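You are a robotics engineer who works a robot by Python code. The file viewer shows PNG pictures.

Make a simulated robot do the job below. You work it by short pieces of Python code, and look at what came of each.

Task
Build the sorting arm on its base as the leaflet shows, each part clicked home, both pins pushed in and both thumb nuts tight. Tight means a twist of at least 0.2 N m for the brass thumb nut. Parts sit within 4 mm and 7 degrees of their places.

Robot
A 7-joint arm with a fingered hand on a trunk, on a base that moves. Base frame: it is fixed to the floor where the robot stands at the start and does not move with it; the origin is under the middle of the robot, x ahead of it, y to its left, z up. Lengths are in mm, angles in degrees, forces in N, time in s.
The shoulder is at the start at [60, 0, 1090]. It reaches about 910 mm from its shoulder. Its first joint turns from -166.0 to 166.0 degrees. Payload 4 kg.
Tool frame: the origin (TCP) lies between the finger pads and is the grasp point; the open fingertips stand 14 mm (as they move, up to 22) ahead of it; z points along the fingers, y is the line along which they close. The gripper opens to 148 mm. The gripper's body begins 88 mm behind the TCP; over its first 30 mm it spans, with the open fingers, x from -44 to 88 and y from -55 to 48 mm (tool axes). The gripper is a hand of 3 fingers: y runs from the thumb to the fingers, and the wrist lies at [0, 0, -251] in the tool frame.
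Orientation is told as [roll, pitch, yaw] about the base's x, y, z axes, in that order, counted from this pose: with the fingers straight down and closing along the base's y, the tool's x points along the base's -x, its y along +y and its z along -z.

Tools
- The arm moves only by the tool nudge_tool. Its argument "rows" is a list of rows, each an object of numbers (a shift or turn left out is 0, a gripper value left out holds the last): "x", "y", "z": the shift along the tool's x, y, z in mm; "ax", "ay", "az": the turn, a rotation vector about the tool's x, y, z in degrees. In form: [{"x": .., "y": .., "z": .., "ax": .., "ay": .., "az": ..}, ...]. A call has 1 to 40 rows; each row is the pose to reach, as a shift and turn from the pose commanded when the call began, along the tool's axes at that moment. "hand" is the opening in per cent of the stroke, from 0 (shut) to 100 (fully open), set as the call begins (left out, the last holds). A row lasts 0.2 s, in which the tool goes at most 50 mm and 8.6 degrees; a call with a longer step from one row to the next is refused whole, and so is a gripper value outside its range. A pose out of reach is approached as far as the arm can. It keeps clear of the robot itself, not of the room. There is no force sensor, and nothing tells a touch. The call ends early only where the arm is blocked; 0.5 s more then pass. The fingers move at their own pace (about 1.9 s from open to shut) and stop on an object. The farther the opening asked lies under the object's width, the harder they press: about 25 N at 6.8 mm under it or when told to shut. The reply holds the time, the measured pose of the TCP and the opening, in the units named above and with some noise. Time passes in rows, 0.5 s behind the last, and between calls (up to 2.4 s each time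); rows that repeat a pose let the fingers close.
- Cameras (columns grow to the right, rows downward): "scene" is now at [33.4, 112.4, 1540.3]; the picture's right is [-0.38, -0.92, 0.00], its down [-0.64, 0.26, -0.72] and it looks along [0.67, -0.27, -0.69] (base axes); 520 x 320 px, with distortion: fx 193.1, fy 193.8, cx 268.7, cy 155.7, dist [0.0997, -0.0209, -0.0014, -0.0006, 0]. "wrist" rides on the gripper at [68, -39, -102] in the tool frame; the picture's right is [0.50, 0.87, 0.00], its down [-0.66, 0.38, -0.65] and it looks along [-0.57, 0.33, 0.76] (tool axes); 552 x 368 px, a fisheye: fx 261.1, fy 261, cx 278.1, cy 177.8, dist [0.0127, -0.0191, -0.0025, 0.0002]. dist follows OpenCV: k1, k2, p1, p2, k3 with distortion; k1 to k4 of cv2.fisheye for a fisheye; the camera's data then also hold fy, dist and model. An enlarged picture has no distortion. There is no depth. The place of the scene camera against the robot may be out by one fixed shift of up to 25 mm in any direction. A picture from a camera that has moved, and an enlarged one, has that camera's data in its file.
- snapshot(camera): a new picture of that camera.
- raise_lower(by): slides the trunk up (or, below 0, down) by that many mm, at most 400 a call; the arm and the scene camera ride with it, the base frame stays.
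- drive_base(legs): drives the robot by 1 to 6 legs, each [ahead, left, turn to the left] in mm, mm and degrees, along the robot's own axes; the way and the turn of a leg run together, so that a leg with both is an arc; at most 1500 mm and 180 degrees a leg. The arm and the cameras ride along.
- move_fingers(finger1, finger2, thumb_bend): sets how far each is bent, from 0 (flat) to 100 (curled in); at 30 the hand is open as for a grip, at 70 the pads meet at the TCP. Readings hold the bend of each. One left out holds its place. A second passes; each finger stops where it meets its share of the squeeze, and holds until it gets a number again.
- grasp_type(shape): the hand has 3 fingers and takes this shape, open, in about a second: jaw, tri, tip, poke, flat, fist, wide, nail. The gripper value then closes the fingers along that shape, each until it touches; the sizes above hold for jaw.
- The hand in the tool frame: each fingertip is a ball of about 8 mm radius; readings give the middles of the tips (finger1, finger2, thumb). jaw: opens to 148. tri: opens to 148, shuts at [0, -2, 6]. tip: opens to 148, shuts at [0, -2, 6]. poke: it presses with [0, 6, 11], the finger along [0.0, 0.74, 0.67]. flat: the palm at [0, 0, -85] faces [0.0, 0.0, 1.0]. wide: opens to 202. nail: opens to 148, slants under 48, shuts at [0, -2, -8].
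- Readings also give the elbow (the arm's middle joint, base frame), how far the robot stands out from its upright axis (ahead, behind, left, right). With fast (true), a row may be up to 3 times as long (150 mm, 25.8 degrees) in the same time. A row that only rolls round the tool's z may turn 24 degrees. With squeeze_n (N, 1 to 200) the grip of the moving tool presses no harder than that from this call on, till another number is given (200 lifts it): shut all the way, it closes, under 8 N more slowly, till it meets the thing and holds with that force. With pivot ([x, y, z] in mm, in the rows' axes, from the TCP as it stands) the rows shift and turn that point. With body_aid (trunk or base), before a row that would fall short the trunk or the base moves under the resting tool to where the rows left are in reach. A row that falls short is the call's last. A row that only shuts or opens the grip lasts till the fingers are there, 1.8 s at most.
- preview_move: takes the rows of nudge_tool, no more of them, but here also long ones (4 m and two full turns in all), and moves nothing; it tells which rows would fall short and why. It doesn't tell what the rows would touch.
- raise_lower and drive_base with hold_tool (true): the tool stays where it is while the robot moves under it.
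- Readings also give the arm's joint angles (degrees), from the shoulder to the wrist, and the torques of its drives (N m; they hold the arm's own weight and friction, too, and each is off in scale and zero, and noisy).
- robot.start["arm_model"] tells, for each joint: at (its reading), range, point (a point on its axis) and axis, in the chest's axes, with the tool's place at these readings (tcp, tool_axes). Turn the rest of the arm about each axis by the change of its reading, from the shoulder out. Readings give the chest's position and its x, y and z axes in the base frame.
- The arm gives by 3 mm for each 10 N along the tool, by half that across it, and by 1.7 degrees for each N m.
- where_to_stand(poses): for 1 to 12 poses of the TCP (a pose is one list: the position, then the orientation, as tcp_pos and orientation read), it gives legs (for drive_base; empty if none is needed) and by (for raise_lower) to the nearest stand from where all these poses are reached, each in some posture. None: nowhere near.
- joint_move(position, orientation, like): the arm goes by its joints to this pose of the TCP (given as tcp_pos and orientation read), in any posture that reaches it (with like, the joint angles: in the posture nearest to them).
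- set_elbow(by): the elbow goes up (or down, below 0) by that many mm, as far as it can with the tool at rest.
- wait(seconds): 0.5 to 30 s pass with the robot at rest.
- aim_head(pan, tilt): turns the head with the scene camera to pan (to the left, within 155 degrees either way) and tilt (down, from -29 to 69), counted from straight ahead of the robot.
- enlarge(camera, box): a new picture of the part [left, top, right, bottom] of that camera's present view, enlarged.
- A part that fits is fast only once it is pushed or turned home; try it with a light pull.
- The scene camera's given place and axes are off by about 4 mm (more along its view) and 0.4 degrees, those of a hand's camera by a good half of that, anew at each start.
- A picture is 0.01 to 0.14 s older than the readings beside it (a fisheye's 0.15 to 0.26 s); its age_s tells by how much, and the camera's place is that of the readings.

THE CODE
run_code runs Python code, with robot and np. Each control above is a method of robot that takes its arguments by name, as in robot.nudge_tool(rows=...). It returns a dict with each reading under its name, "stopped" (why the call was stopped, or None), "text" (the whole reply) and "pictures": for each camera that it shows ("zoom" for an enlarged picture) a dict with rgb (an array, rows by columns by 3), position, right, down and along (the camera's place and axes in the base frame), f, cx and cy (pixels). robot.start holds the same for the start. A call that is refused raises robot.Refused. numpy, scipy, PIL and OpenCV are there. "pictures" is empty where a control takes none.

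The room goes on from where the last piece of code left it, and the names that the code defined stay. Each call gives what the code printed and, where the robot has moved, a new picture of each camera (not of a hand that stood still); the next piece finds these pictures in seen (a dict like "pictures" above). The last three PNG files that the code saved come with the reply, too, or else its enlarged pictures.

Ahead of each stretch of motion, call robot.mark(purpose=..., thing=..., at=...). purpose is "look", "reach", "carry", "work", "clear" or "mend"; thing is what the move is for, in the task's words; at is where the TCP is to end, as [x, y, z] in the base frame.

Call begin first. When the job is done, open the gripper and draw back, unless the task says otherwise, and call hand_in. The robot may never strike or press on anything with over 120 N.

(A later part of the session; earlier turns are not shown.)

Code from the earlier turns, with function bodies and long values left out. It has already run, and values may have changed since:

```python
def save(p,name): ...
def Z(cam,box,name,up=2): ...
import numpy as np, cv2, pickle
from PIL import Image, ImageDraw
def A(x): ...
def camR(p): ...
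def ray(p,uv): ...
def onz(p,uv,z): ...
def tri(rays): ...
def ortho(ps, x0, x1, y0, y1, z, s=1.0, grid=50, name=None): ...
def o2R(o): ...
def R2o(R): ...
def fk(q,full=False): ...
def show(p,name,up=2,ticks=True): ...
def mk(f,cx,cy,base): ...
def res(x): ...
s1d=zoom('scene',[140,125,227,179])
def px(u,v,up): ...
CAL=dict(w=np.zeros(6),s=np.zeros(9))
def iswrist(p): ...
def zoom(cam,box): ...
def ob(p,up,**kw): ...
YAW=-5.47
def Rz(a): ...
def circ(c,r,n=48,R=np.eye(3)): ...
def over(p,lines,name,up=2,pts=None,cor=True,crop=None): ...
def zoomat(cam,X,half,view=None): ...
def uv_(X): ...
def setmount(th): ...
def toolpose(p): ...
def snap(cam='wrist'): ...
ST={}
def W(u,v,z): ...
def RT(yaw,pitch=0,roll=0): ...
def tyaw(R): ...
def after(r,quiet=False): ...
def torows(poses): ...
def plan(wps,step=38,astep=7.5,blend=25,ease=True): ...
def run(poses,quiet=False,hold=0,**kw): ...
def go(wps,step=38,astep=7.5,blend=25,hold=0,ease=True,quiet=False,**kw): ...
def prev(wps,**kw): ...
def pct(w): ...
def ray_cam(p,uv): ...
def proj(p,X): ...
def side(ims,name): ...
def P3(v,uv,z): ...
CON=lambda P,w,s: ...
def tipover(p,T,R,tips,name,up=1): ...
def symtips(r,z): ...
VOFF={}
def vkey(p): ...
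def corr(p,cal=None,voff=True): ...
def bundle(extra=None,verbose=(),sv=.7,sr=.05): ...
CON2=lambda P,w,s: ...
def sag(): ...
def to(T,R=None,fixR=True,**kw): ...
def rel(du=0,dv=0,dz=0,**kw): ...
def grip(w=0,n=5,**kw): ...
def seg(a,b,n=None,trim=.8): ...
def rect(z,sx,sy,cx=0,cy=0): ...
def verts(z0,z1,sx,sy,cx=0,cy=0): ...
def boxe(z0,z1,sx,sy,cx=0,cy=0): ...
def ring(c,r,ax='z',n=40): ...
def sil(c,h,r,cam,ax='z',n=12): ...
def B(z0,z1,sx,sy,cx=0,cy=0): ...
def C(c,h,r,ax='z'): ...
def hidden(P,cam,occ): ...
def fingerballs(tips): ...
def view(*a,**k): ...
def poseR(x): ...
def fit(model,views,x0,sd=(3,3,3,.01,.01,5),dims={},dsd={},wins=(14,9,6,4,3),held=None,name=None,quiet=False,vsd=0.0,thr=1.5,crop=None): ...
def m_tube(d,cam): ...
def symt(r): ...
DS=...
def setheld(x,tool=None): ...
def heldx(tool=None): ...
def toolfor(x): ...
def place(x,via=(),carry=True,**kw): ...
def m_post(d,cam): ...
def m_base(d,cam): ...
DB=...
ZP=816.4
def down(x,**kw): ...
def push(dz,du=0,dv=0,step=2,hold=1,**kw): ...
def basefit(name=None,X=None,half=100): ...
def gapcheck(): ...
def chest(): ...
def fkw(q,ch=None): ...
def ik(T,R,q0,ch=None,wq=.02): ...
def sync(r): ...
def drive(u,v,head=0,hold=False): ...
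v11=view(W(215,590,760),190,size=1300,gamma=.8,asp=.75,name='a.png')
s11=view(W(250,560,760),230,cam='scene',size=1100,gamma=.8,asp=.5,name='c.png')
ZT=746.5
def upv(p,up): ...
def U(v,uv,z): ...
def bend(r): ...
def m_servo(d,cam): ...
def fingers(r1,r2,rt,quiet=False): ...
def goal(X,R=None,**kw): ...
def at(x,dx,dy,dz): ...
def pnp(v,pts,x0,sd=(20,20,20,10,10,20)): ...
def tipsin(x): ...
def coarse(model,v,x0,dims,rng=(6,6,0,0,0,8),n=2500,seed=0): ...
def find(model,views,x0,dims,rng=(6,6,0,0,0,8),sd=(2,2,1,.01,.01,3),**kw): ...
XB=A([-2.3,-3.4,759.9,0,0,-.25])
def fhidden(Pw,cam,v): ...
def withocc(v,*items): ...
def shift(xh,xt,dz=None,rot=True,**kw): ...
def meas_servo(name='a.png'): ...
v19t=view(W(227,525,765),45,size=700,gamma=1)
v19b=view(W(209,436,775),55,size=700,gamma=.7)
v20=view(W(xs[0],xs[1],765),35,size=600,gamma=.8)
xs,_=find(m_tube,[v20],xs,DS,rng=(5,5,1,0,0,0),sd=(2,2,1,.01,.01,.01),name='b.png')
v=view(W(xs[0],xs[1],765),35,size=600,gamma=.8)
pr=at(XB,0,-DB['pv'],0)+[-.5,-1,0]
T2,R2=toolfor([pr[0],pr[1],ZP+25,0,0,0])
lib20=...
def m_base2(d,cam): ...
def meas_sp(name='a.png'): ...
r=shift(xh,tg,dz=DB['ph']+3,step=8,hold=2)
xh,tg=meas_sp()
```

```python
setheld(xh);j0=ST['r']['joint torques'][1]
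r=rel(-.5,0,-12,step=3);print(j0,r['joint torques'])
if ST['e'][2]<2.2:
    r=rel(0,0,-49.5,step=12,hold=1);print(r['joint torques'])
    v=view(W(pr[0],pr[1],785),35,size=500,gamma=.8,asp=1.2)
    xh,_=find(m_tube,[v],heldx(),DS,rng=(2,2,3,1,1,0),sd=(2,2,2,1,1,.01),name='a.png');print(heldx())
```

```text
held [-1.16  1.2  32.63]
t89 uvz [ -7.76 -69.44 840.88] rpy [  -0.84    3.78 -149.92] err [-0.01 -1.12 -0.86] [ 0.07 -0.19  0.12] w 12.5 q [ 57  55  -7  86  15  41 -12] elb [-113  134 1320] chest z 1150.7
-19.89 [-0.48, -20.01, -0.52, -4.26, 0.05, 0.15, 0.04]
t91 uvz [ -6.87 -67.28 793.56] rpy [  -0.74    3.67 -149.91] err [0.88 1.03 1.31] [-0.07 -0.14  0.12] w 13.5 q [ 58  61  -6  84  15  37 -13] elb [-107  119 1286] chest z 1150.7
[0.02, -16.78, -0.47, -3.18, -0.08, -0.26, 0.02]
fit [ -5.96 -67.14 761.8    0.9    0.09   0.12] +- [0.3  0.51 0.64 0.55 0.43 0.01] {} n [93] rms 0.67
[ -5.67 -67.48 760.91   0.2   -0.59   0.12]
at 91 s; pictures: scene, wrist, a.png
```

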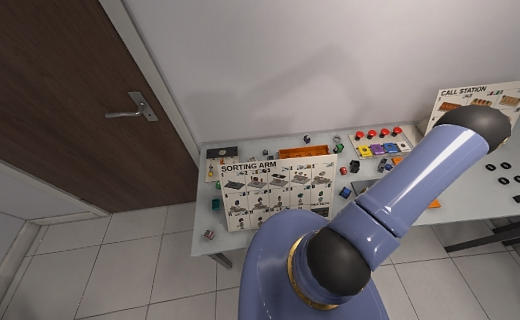

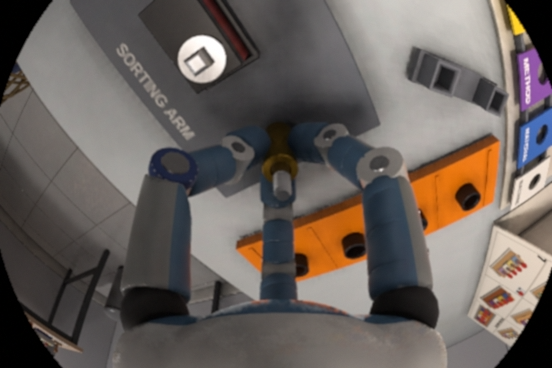

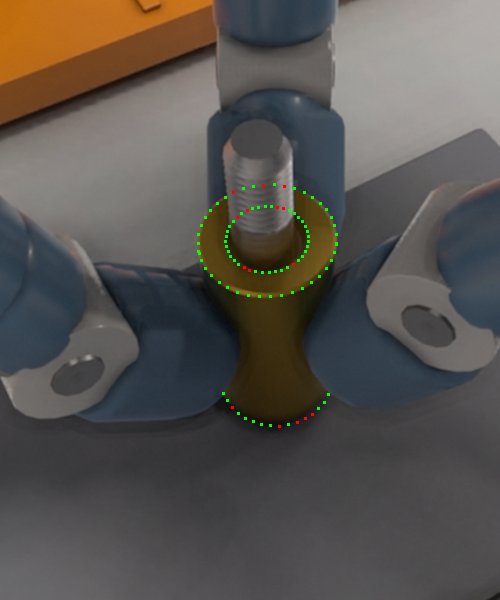

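```python
lib21=r'''
def m_deck(d,cam):
    L,Wd,H=d['L'],d['W'],d['H']
    E=[seg(e[0][0]-e[1][0]*.8,e[0][-1]+e[1][0]*.8,28) for e in rect(0,L,Wd)+rect(H,L,Wd)]+ring((0,0,H),d['R'])
    for s in(-1,1): E+=ring((s*d['p'],0,H),d['r'],n=20)
    return E,[B(0,H,L,Wd)]
'''
open('lib21.py','w').write(lib21); exec(lib21)
robot.mark(purpose='clear',thing='second brass spacer',at=list(W(-7,-67,880)))
r=grip(40,n=3)
DD=dict(L=156,W=56,H=5,R=18.5,p=64,r=5)
c=(U(v11,(282,231),767)+U(v11,(618,208),767))/2;print(c,U(v11,(282,231),767),U(v11,(618,208),767))
xd,DD=fit(m_deck,[v11,s11,upv(s1d,3)],[c[0],c[1],762,0,0,-90],sd=(3,3,3,.01,.01,2),dims=DD,dsd={k:1 for k in DD},wins=(12,8,5,3),name='a.png',crop=30)
yaw=xd[5]-30;G=at(xd,33.5,0,DD['H']/2+5.3);print(G)
robot.mark(purpose='reach',thing='deck plate',at=list(W(*G)))
wps=[(ST['cT']+[0,0,90],ST['cR']),(W(170,90,900),RT(-140)),(W(230,320,905),RT(-130)),(W(G[0]-15,G[1]-30,880),RT(yaw)),(W(G[0],G[1],835),RT(yaw))]
prev(wps+[(W(*G),RT(yaw))])
```

```text
t93 uvz [ -7.03 -69.12 789.95] rpy [  -0.88    3.69 -149.98] err [ 0.73 -0.8  -2.3 ] [ 0.06 -0.09  0.06] w 39.6 q [ 58  61  -6  84  15  37 -13] elb [-106  119 1284] chest z 1150.7
   tips [[24.1, 13.8, 6.3], [-24.0, 14.0, 6.4], [-0.1, -27.8, 5.2]] [59.0, 59.0, 59.0]
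[302.49 673.88 767.  ] [302.79 737.76 767.  ] [302.19 610.01 767.  ]
fit [302.97 674.74 760.4   -0.     0.   -90.31] +- [0.64 0.88 1.25 0.01 0.01 0.08] {'L': 155.58, 'W': 55.74, 'H': 5.04, 'R': 18.41, 'p': 63.92, 'r': 4.56} n [192, 245, 243] rms 0.48 voff [-0.    0.   -0.    1.28  0.15  1.03  0.96 -1.04  1.32]
[302.79 641.24 768.22]
every row is in reach
fingertips at the last pose, as now bent (base frame): [[803.0, 9.0, 763.0], [775.0, -30.0, 763.0], [755.0, 14.0, 763.0]]
at 93 s; pictures: scene, wrist, a.png
```

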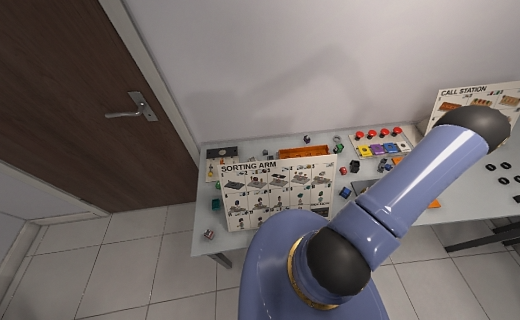

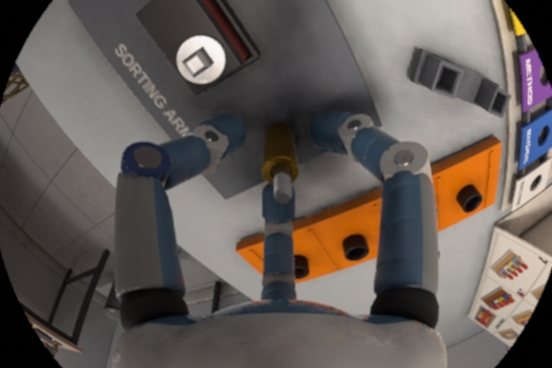

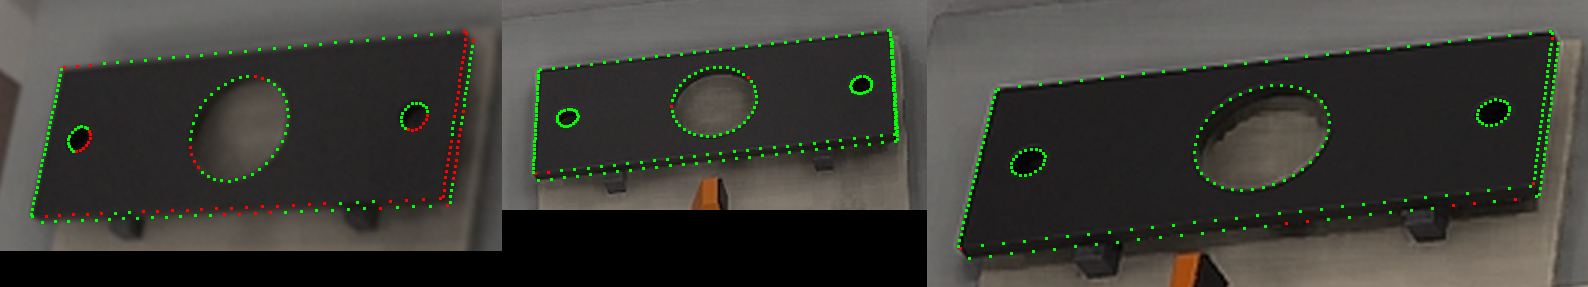

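```python
G=at(xd,44.5,0,DD['H']/2+5.3);print(G)
wps=[(ST['cT']+[0,0,90],ST['cR']),(W(170,90,900),RT(-140)),(W(230,320,905),RT(-130)),(W(G[0]-15,G[1]-30,880),RT(yaw)),(W(G[0],G[1],830),RT(yaw))]
r=run(plan(wps)[:6]);r=go(wps[1:],hold=2,hand=pct(78));print(r['fingertips'])
v22=view(W(290,670,765),100,size=1100,gamma=.75,name='b.png')
xd2,_=find(m_deck,[v22],xd,DD,rng=(6,6,2,0,0,1.5),sd=(2,2,2,.01,.01,1))
```

```text
[302.73 630.24 768.22]
t95 uvz [ 72.12  -0.42 888.69] rpy [  -0.36    2.15 -145.49] err [ 1.87 -1.59 -1.35] [ 0.02 -0.13  0.14] w 39.6 q [44 47 -8 91 12 43 -3] elb [ -75  193 1355] chest z 1150.7
t99 uvz [302.64 629.7  829.72] rpy [  -0.02   -0.03 -120.34] err [-0.08 -0.54 -0.28] [-0.01  0.04 -0.04] w 77.2 q [-25  71  -6  52   6  57  51] elb [  35  519 1225] chest z 1150.7
[[39.3, 23.1, 5.9], [-40.0, 22.8, 6.7], [0.5, -47.0, 6.1]]
fit [301.5  673.18 762.39   0.     0.   -90.17] +- [0.07 0.12 0.22 0.01 0.01 0.08] {} n [151] rms 0.69
at 99 s; pictures: scene, wrist, b.png
```

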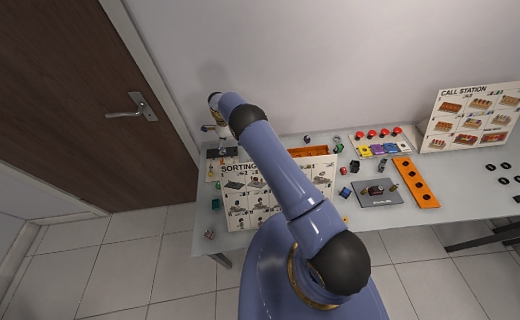

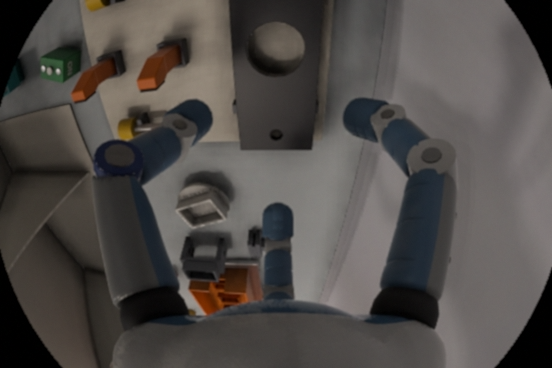

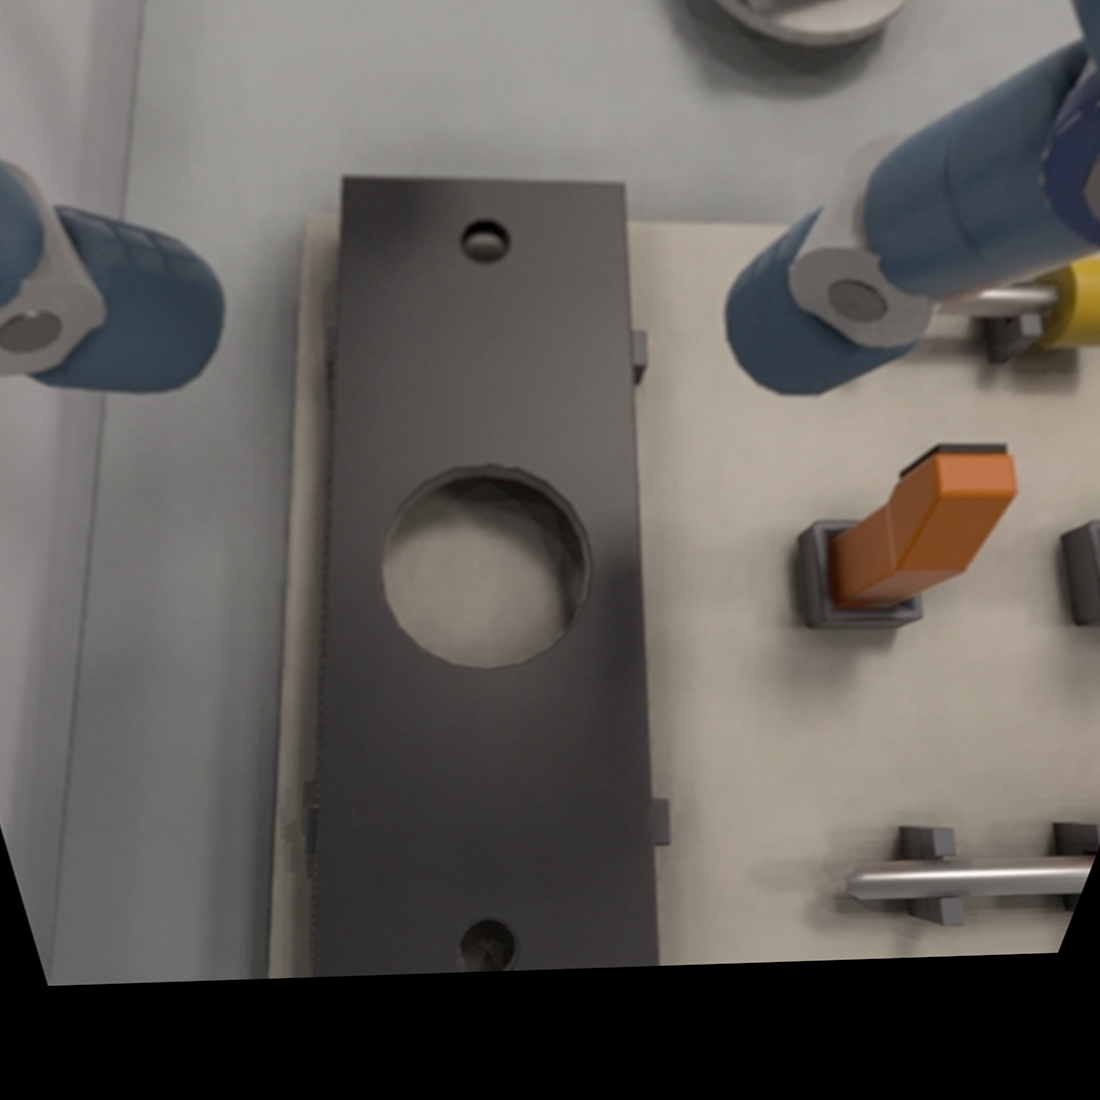

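```python
print('jaw foot',U(v22,(868,605),757),U(v22,(835,545),757),'top',U(v22,(940,452),800),U(v22,(900,478),792),'rail',U(v22,(641,350),762))
v22o=view(W(232,672,778),40,size=700,gamma=.8)
r=goal(at(xd2,45.5,0,8.1),RT(xd2[5]-30),step=16,hold=1)
v=view(W(300,650,765),70,size=900,gamma=.75)
x,_=find(m_deck,[v],xd2,DD,rng=(4,4,2,0,0,1.5),sd=(2,2,2,.01,.01,1),name='b.png');print(tipsin(x))
```

```text
jaw foot [228.23 679.36 757.  ] [233.61 667.44 757.  ] top [232.62 663.53 800.  ] [235.58 665.09 792.  ] rail [270.86 629.05 762.  ]
t101 uvz [302.72 627.95 769.58] rpy [   0.01    0.02 -120.41] err [ 1.28 -0.27 -1.19] [ 0.01 -0.02 -0.24] w 77.2 q [-25  79  -5  48   6  54  51] elb [  40  526 1184] chest z 1150.7
fit [302.73 672.18 760.27   0.     0.   -90.24] +- [0.08 0.15 0.18 0.01 0.01 0.11] {} n [126] rms 0.7
[[ 21.86  39.89   3.43]
 [ 90.27  -0.22   2.6 ]
 [ 20.18 -40.21   3.21]]
at 101 s; pictures: scene, wrist, b.png
```

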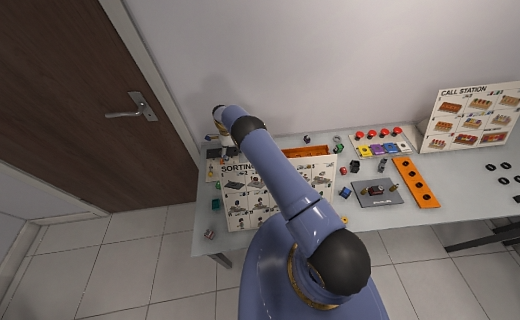

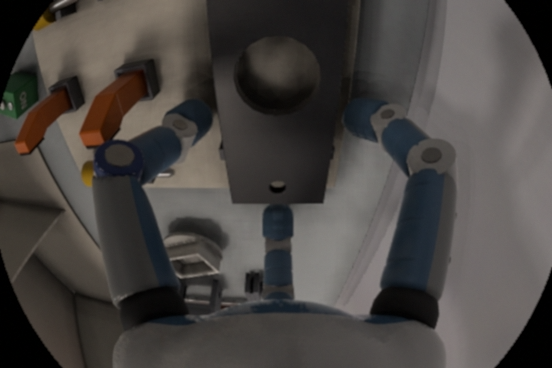

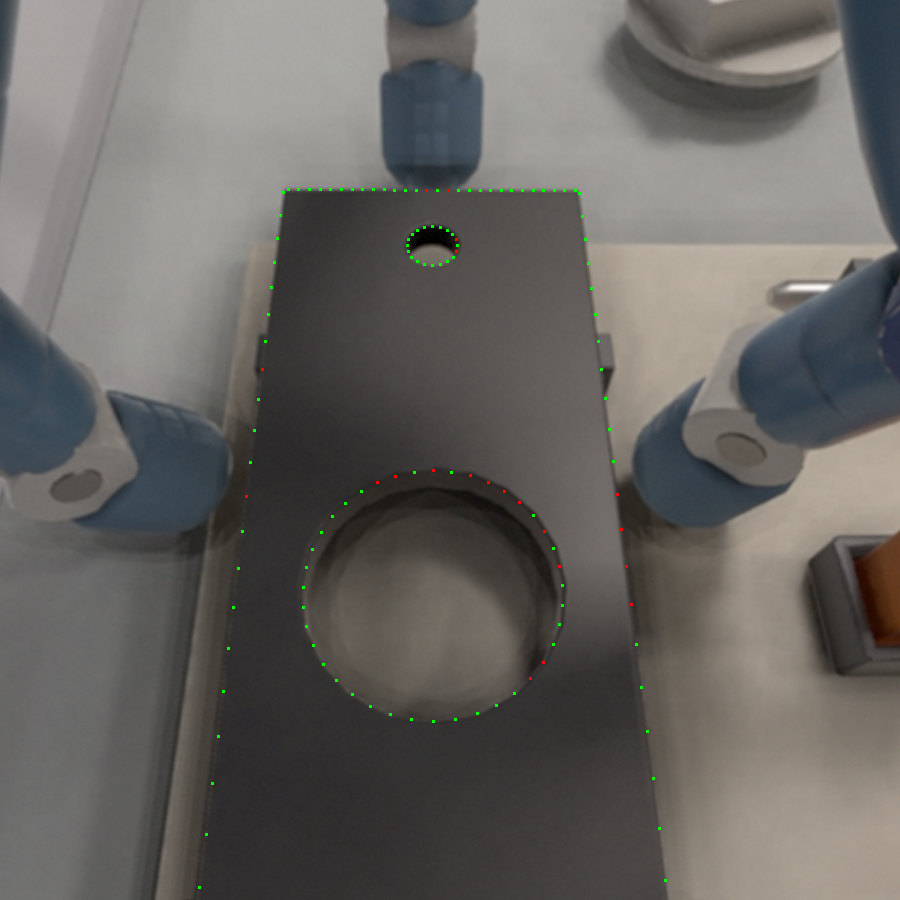

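```python
r=go([(ST['cT']+[0,0,-1.0],ST['cR'])],hold=6,hand=0,squeeze_n=15);print(r['fingertips'])
v=view(W(300,650,765),70,size=900,gamma=.75)
x,_=find(m_deck,[v],x,DD,rng=(3,3,2,2,2,2),sd=(2,2,2,2,2,1));print(tipsin(x));setheld(x)
robot.mark(purpose='carry',thing='deck plate',at=list(W(-3,-48,805)))
r=rel(0,0,25,step=8,hold=1);print(r['fingertips'])
v=view(W(300,650,790),70,size=900,gamma=.75)
x,_=find(m_deck,[v],heldx(),DD,rng=(3,3,3,4,3,2),sd=(2,2,2,3,3,1),name='b.png');print(tipsin(x),heldx())
```

```text
t103 uvz [302.43 628.54 770.31] rpy [  -0.01    0.16 -120.45] err [0.99 0.32 0.54] [ 0.14 -0.07 -0.28] w 37.4 q [-25  79  -5  48   6  54  51] elb [  40  526 1184] chest z 1150.7
[[21.0, 15.3, 2.4], [-6.8, 3.5, -2.4], [0.0, -19.9, 2.0]]
fit [303.46 673.44 762.43   0.26   2.13 -91.37] +- [0.27 0.39 1.07 1.56 1.86 0.35] {} n [43] rms 0.55
[[ 33.96  23.4    6.53]
 [ 52.53  -0.58  10.44]
 [ 35.22 -17.55   5.36]]
held [ 39.21 -21.86   7.99]
t104 uvz [302.24 627.7  793.19] rpy [  -0.03   -0.01 -120.42] err [ 0.8  -0.51 -1.59] [ 0.01  0.03 -0.25] w 27.8 q [-25  75  -5  50   6  55  50] elb [  35  523 1206] chest z 1150.7
[[13.1, 3.9, 0.3], [-3.3, 2.3, -2.1], [0.3, -12.5, 1.1]]
fit [305.94 672.97 788.93  -1.57   3.58 -91.23] +- [0.09 0.21 0.39 1.32 1.96 0.25] {} n [50] rms 0.79
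[[ 35.91   6.81   3.35]
 [ 49.5   -2.72   4.78]
 [ 39.03 -13.66   1.2 ]] [303.24 672.59 785.2    0.13   2.23 -91.35]
at 104 s; pictures: scene, wrist, b.png
```

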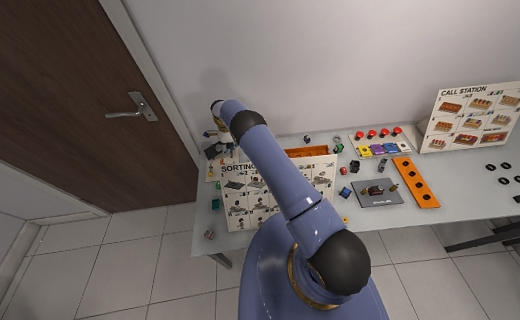

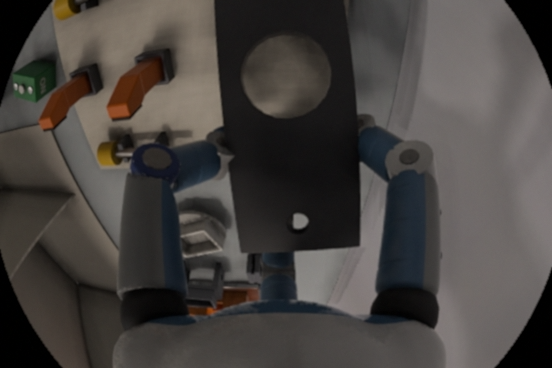

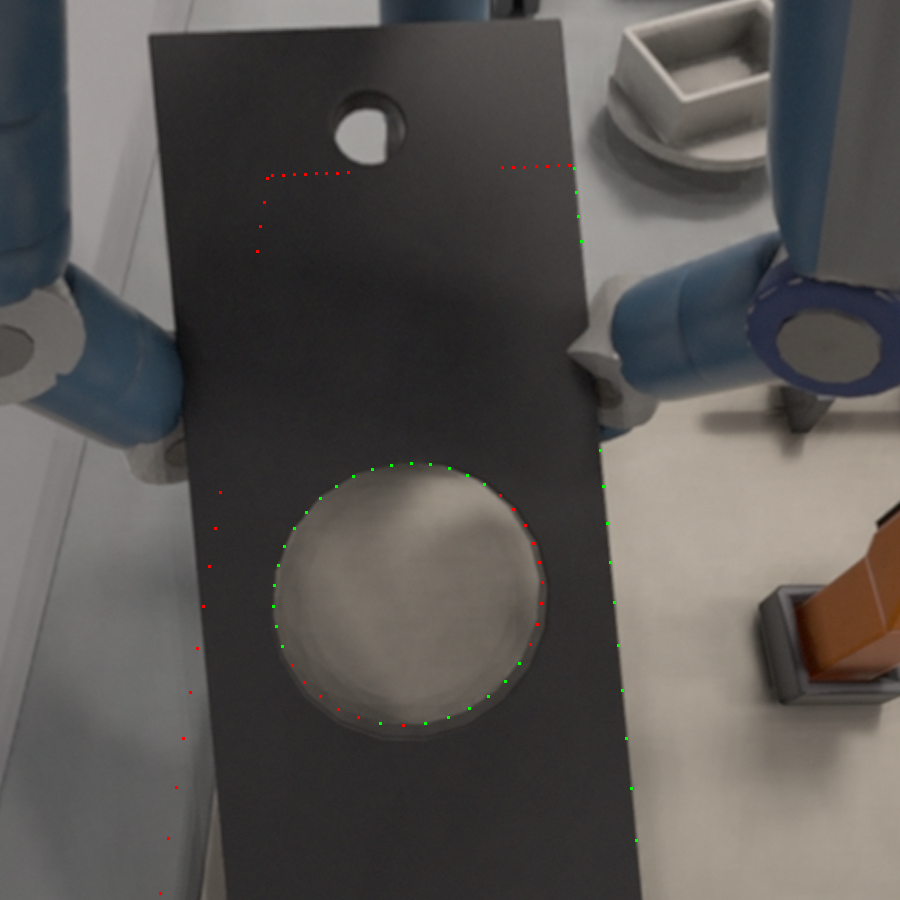

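```python
a,H=DD['L']/2,DD['H'];b=DD['W']/2
x=pnp(v,[((a,b,H),(150,35)),((a,-b,H),(560,19)),((64,0,H),(368,128)),((0,0,H),(411,600))],heldx(),sd=(20,20,20,25,25,20));print(x)
vv=dict(v);vv['tips']=None
s=view(W(300,672,780),110,cam='scene',size=800,gamma=.7,asp=.7)
s['tips']=None
x,_=fit(m_deck,[vv,s],x,sd=(3,3,3,4,4,2),dims=DD,wins=(14,9,6,4,3),name='a.png');print(tipsin(x))
print('left end',uv_(W(*x[:3])+poseR(x)@A([-a,0,0])),'at left rail',uv_(W(*x[:3])+poseR(x)@A([-43,0,0])))
```

```text
[305.99 673.64 791.13 -26.77  -4.35 -83.22]
fit [305.94 673.03 789.9  -28.22  -4.88 -82.84] +- [0.06 0.13 0.16 0.2  0.48 0.26] {} n [124, 109] rms 0.74 voff [-0.   -0.   -0.    0.83  2.37  0.87]
[[ 33.44   2.38 -14.88]
 [ 45.43  -8.64 -18.35]
 [ 33.71 -18.43 -15.32]]
left end [299.39 741.04 752.7 ] at left rail [302.32 710.63 769.34]
at 104 s; pictures: a.png
```

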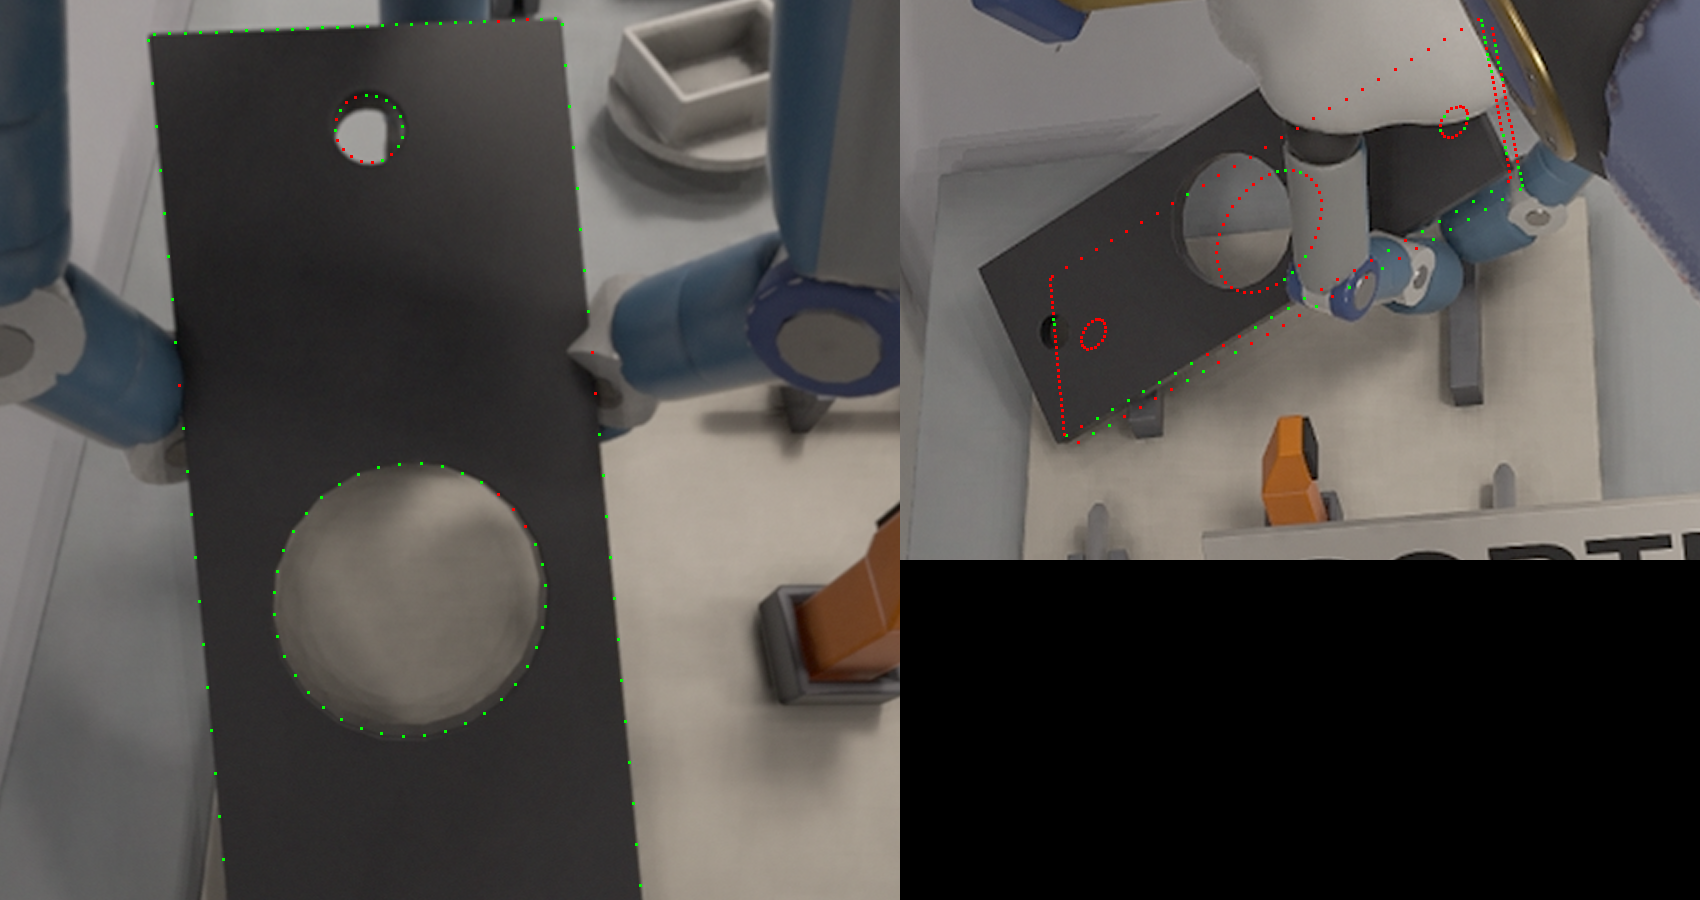

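```python
robot.mark(purpose='mend',thing='deck plate',at=list(W(302,628,772)))
r=rel(0,0,-18,step=5,hand=pct(46),hold=2);print(r['fingertips'])
s=view(W(300,672,780),110,cam='scene',size=600,gamma=.7,asp=.7);v=view(W(300,650,780),75,size=600,gamma=.75);side([s,v],'a.png')
```

```text
t107 uvz [301.23 628.33 776.55] rpy [  -0.13    0.14 -120.47] err [-0.21  0.11 -0.23] [ 0.19  0.04 -0.29] w 40.4 q [-25  78  -5  49   6  54  51] elb [  39  524 1188] chest z 1150.6
[[25.5, 14.1, 5.5], [-16.1, 9.5, 3.9], [-0.3, -25.9, 4.7]]
at 107 s; pictures: scene, wrist, a.png
```

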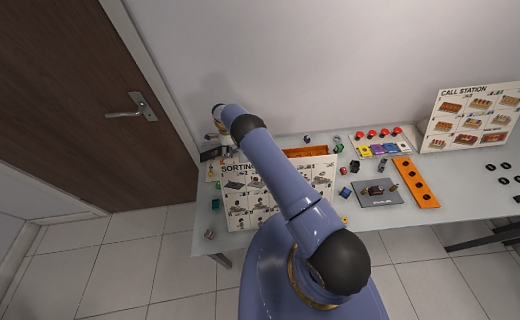

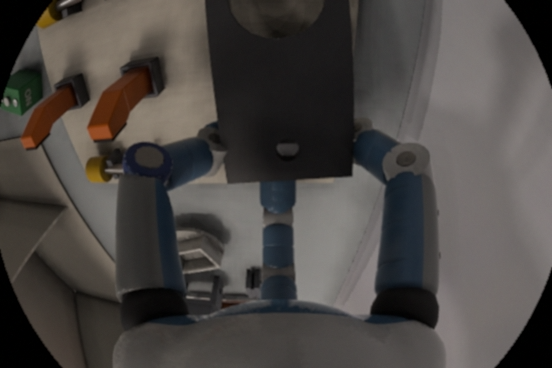

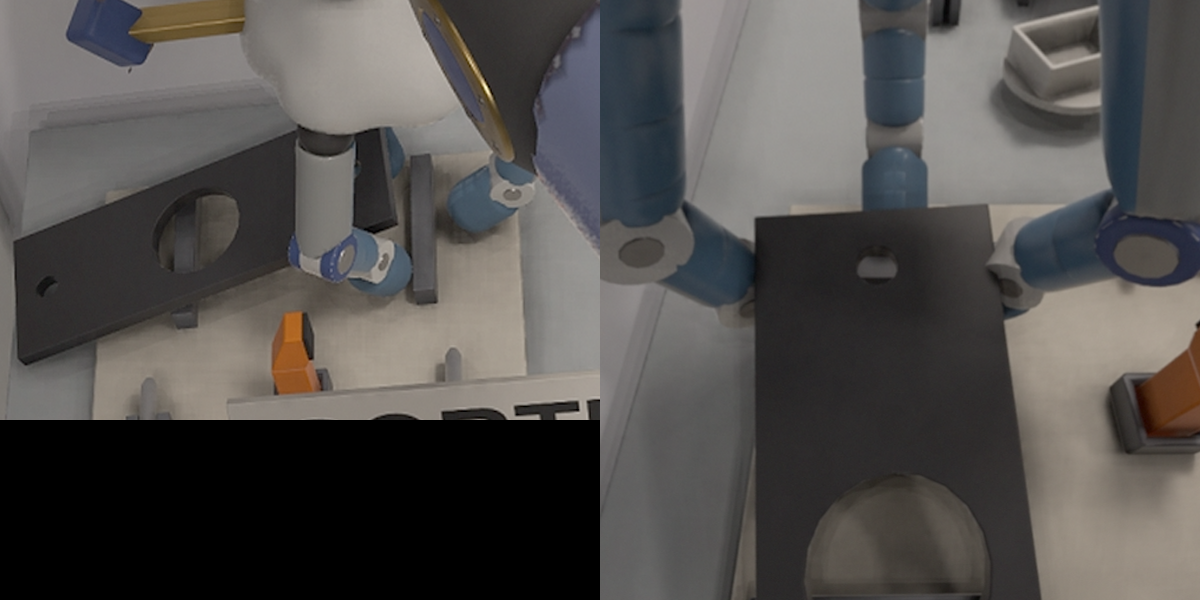

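```python
r=after(robot.wait(seconds=.6));print(r['fingertips'])
s=view(W(300,700,780),115,cam='scene',size=900,gamma=.7,asp=.7);v=view(W(300,670,780),80,size=800,gamma=.75);side([s,v],'a.png')
```

```text
t107 uvz [301.18 628.43 776.44] rpy [  -0.12    0.15 -120.43] err [-0.26  0.21 -0.33] [ 0.19  0.03 -0.26] w 38.5 q [-25  78  -5  49   6  54  51] elb [  39  524 1188] chest z 1150.7
[[27.9, 16.0, 5.8], [-19.2, 11.9, 5.7], [0.0, -27.1, 6.7]]
at 107 s; pictures: scene, wrist, a.png
```

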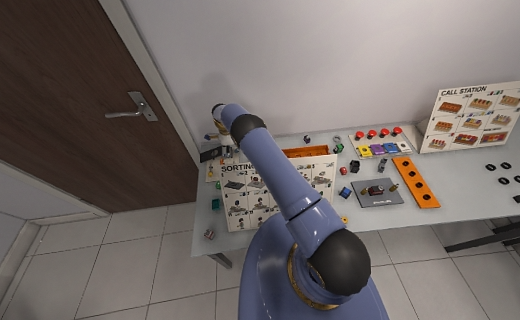

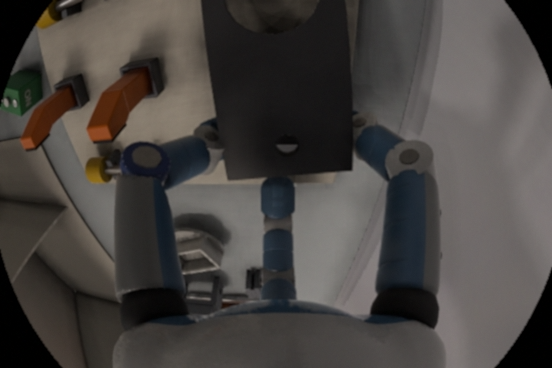

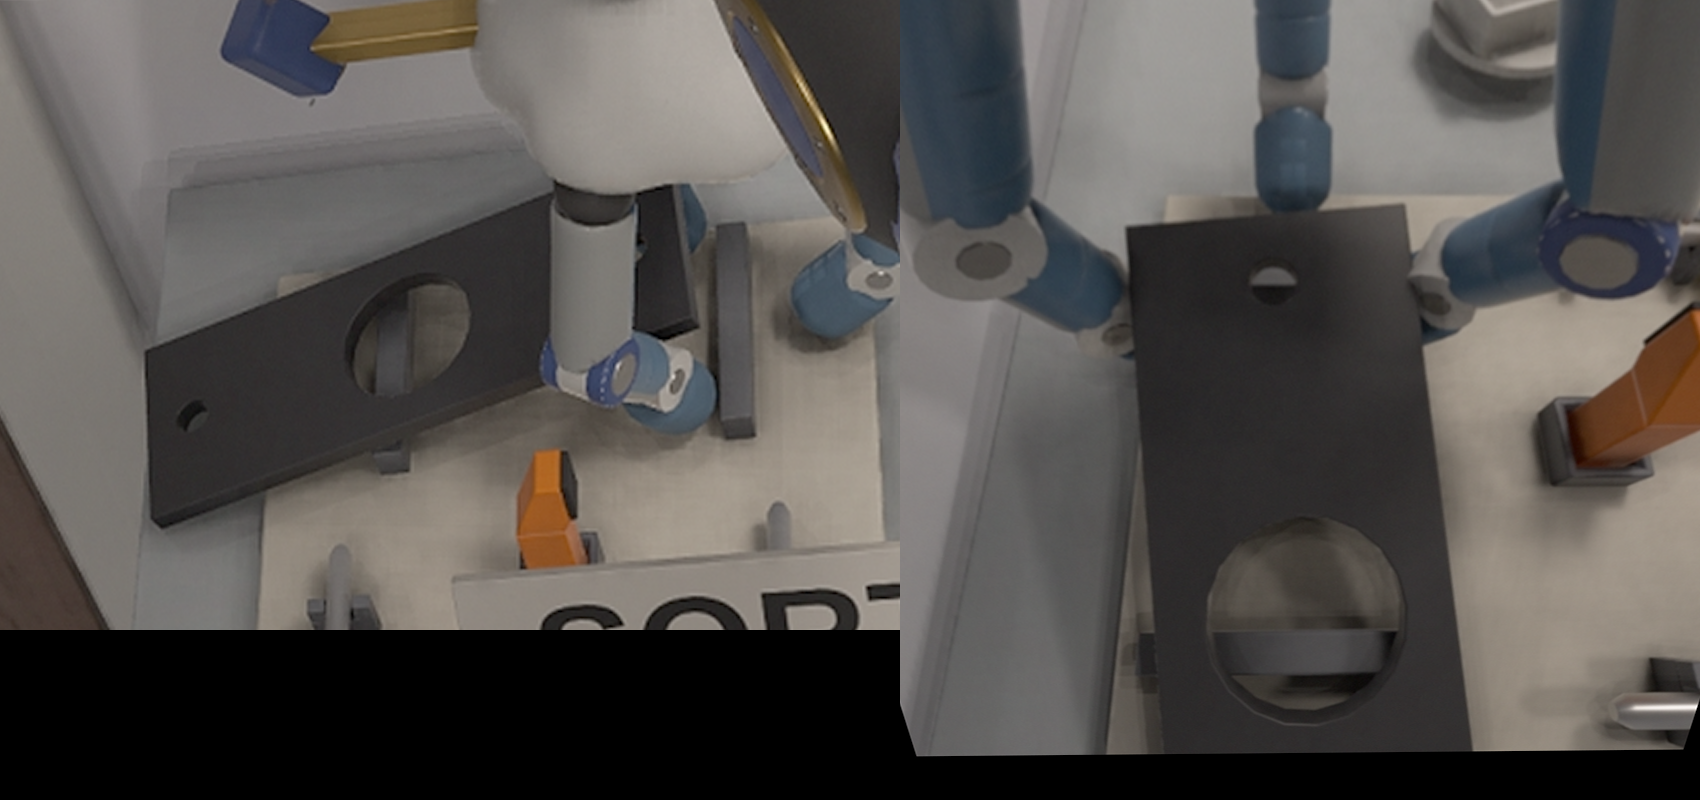

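```python
vv=dict(v);vv['tips']=None;s['tips']=None
x=pnp(v,[((a,b,H),(226,227)),((a,-b,H),(505,204)),((64,0,H),(374,281)),((0,0,H),(407,619))],[303,710,765,-14,0,-87],sd=(20,20,20,25,25,20));print(x)
x,_=fit(m_deck,[vv,s],x,sd=(3,3,3,4,4,2),dims=DD,wins=(14,9,6,4,3),name='a.png',crop=20);print(tipsin(x))
Image.open('a.png').reduce(2).save('a.png')
for c in [(-a,b,0),(-a,-b,0),(a,b,0),(a,-b,0),(0,0,0)]: print(c,uv_(W(*x[:3])+poseR(x)@A(c)))
print('table edge',U(s,(171,189),ZT),U(s,(137,620),ZT))
print('left rail',U(v,(315,632),761),U(v,(315,675),761),'right rail',U(s,(717,224),761),U(s,(745,222),761),U(s,(724,418),761),U(s,(755,417),761),'board',U(s,(279,277),750),U(s,(880,470),750))
```

```text
[299.1  709.55 769.52 -14.22  -1.08 -84.42]
fit [299.33 709.25 768.15 -15.78  -1.37 -84.39] +- [0.08 0.12 0.19 0.15 0.29 0.13] {} n [118, 216] rms 0.48 voff [-0.   -0.   -0.    1.28  2.05  0.36]
[[ 65.51  23.54 -15.89]
 [ 99.91  -7.36 -25.75]
 [ 62.72 -27.74 -16.16]]
(np.float64(-77.78902021343713), np.float64(27.87088935039478), 0) [319.97 786.37 746.83]
(np.float64(-77.78902021343713), np.float64(-27.87088935039478), 0) [264.48 781.12 746.99]
(np.float64(77.78902021343713), np.float64(27.87088935039478), 0) [334.18 637.37 789.3 ]
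(np.float64(77.78902021343713), np.float64(-27.87088935039478), 0) [278.69 632.13 789.46]
(0, 0, 0) [299.33 709.25 768.15]
table edge [380.61 787.48 746.5 ] [238.72 787.88 746.5 ]
left rail [317.46 713.18 761.  ] [317.1  721.02 761.  ] right rail [334.54 633.03 761.  ] [334.13 625.66 761.  ] [272.16 632.79 761.  ] [271.45 624.93 761.  ] board [342.37 754.02 750.  ] [259.03 595.32 750.  ]
at 107 s; pictures: a.png
```

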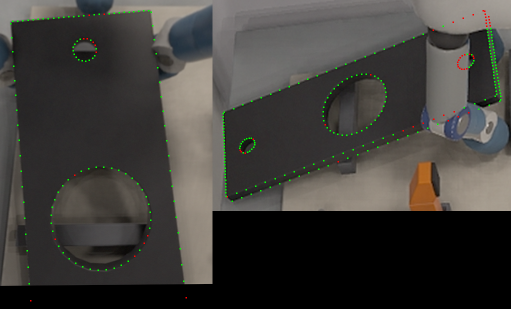

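```python
OLDW=CAL['w'].copy()
CAL['w']=A([-0.35,-0.5,-7.3,OLDW[3],OLDW[4],OLDW[5]]);CAL['s'][8]+=2.8;VOFF.clear()
ZT=749.3;ZB=762.9;ZP=ZB+56.7;XB=A([-3.6,-4.0,ZB,0,0,-.18])
r=go([(ST['cT']+Rz(YAW)@A([0,-3,5]),ST['cR']),(ST['cT']+Rz(YAW)@A([-1,-35,5]),ST['cR'])],step=5,blend=2,hold=2);print(r['fingertips'])
s=view(W(300,680,780),115,cam='scene',size=700,gamma=.7,asp=.7);v=view(W(300,640,780),80,size=700,gamma=.75);side([s,v],'a.png')
```

```text
t110 uvz [301.01 593.67 782.1 ] rpy [  -0.04    0.15 -120.43] err [0.57 0.45 0.32] [ 0.15 -0.04 -0.26] w 46.0 q [-22  74  -5  56   6  50  47] elb [  44  507 1214] chest z 1150.7
[[27.9, 16.0, 5.8], [-27.9, 14.4, 5.5], [0.0, -31.6, 6.1]]
at 110 s; pictures: scene, wrist, a.png
```

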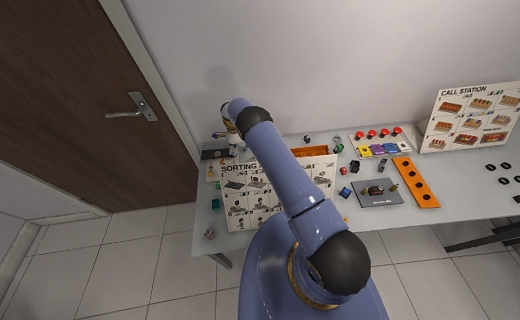

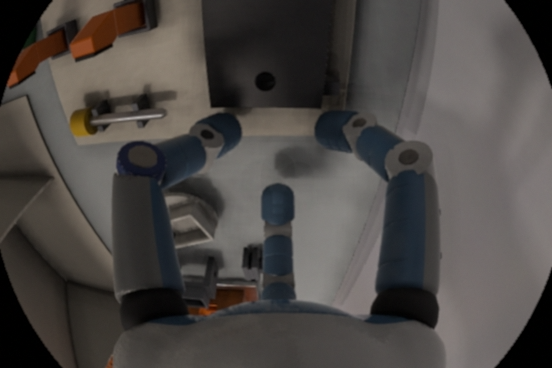

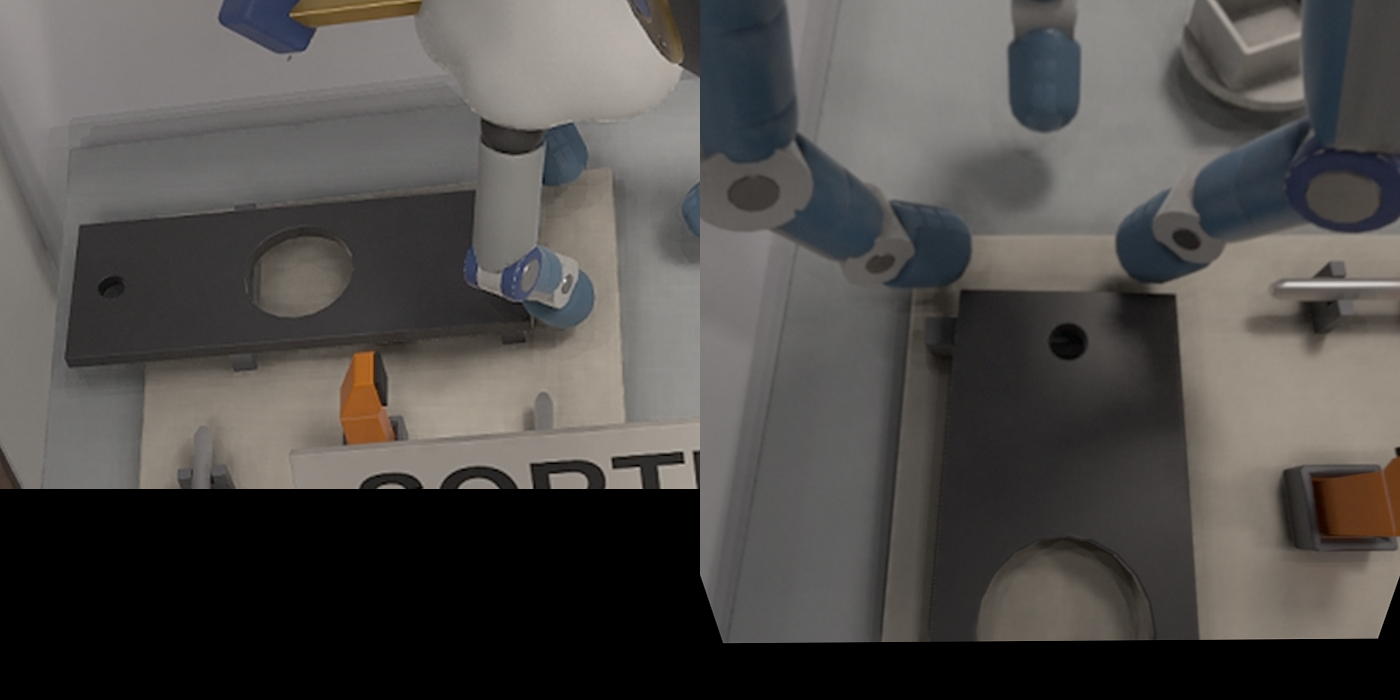

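```python
x=pnp(v,[((a,b,H),(261,290)),((a,-b,H),(476,293)),((64,0,H),(368,341))],[300,697,764,0,0,-90],sd=(20,20,1,.01,.01,20));print(x)
s['tips']=None
xd3,_=fit(m_deck,[v,s],x,sd=(3,3,2,.5,.5,2),dims=DD,wins=(12,8,5,3))
robot.mark(purpose='reach',thing='deck plate',at=list(W(*at(xd3,44.5,0,10))))
G=at(xd3,44.4,0,22);off=ST['cT']-ST['T']
r=go([(ST['cT']+[0,0,10],ST['cR']),(W(G[0],G[1],792)+off,RT(xd3[5]-30)),(W(*G)+off,RT(xd3[5]-30))],step=14,blend=5,hand=pct(76),hold=2);print(r['fingertips'])
v=view(W(300,670,770),75,size=900,gamma=.75)
xd4,_=find(m_deck,[v],xd3,DD,rng=(4,4,2,0,0,1.5),sd=(2,2,2,.01,.01,1),name='a.png');print(tipsin(xd4))
Image.open('a.png').resize((600,600)).save('a.png')
```

```text
[296.58 698.22 764.31  -0.     0.   -91.32]
fit [297.42 698.92 766.11   0.01  -0.01 -91.75] +- [0.14 0.17 0.46 0.23 0.31 0.15] {} n [92, 210] rms 0.56 voff [ 0.    0.    0.    0.15 -0.1   0.34]
t112 uvz [295.79 654.94 786.24] rpy [  -0.04   -0.06 -121.64] err [ 0.3   0.85 -1.55] [-0.03  0.06  0.11] w 75.8 q [-27  77  -6  47   7  56  54] elb [  31  535 1189] chest z 1150.7
[[40.3, 22.6, 6.1], [-39.2, 23.3, 6.4], [0.1, -46.0, 6.2]]
fit [297.97 700.3  764.58   0.01  -0.01 -91.64] +- [0.08 0.17 0.21 0.01 0.01 0.12] {} n [127] rms 0.69
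[[ 21.8   38.84  15.5 ]
 [ 91.    -0.31  15.3 ]
 [ 22.31 -40.67  15.5 ]]
at 112 s; pictures: scene, wrist, a.png
```

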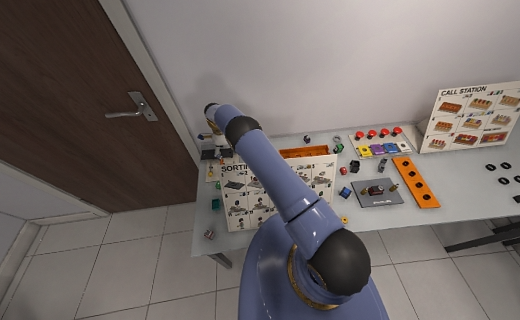

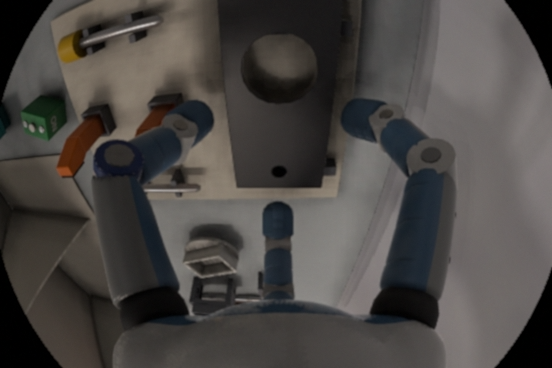

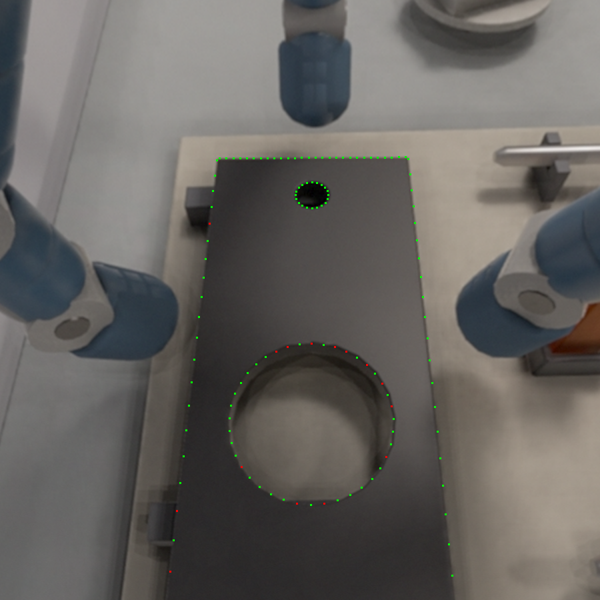

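```python
r=goal(at(xd4,44.6,0,10.2),step=6,hold=1)
def deckfit(x0,name=None,rng=(3,3,2,1.5,1.5,1.5),half=75,dx=20):
    v=view(W(*at(x0,dx,0,5)),half,size=900,gamma=.75)
    x,_=find(m_deck,[v],x0,DD,rng=rng,sd=(2,2,2,2,2,1),name=name);print(tipsin(x).round(1).tolist());return x
x=deckfit(xd4)
if abs(tipsin(x)[:,2].mean()-4)<1.6:
    r=grip(57,n=6,squeeze_n=10)
    x=deckfit(x,'a.png');Image.open('a.png').resize((600,600)).save('a.png')
```

```text
t113 uvz [297.36 654.13 775.29] rpy [  -0.06   -0.11 -121.66] err [ 0.96 -0.74 -1.04] [-0.06  0.11  0.09] w 75.8 q [-27  80  -6  44   7  56  54] elb [  33  538 1180] chest z 1150.7
fit [299.21 699.15 763.24   0.4    0.37 -91.78] +- [0.08 0.18 0.35 0.25 0.45 0.11] {} n [126] rms 0.6
[[21.3, 39.2, 6.3], [90.6, 0.2, 6.3], [22.0, -40.3, 5.8]]
at 113 s; pictures: scene, wrist, 398_zoom.png
```

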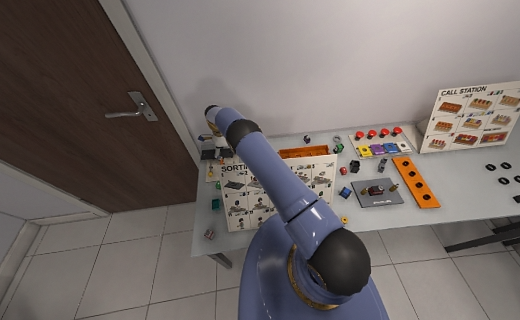

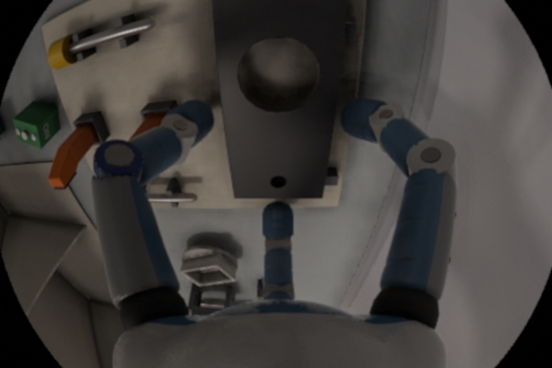

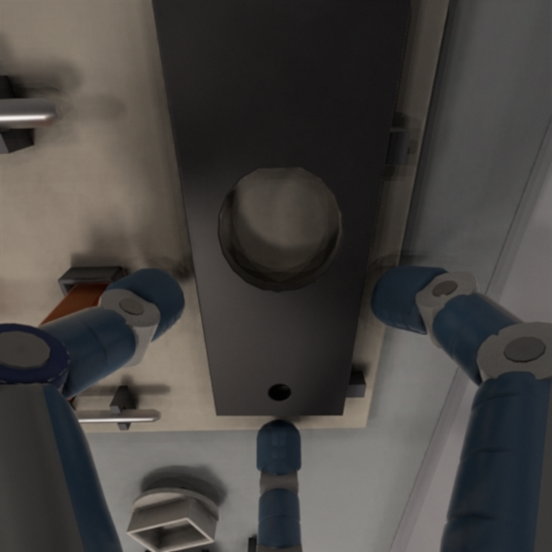

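```python
r=rel(0,0,-2.0,hold=0)
x=deckfit(x)
r=grip(57,n=6,squeeze_n=10)
x=deckfit(x,'a.png');Image.open('a.png').resize((600,600)).save('a.png')
```

```text
t113 uvz [295.65 655.59 775.07] rpy [   0.02    0.04 -121.62] err [-0.74  0.72  0.74] [ 0.02 -0.04  0.14] w 75.8 q [-27  80  -6  45   7  56  54] elb [  35  541 1177] chest z 1150.7
fit [296.38 699.56 765.55   0.37   0.27 -91.73] +- [0.08 0.19 0.35 0.25 0.45 0.11] {} n [130] rms 0.69
[[20.3, 40.3, 3.8], [89.5, 1.3, 3.7], [20.9, -39.2, 3.2]]
t115 uvz [295.99 655.32 774.58] rpy [  -0.02    0.01 -121.62] err [-0.41  0.45  0.25] [0.01 0.01 0.14] w 61.9 q [-27  80  -6  45   7  56  54] elb [  35  541 1177] chest z 1150.7
   tips [[31.5, 19.1, 5.2], [-31.3, 18.0, 4.8], [0.8, -38.7, 5.5]] [54.0, 55.0, 53.0]
fit [297.03 702.52 766.46  -0.13   0.27 -91.82] +- [0.09 0.18 0.36 0.26 0.43 0.12] {} n [120] rms 0.6
[[29.4, 32.7, 3.0], [83.3, 0.5, 3.1], [27.3, -32.7, 2.4]]
at 115 s; pictures: scene, wrist, a.png
```

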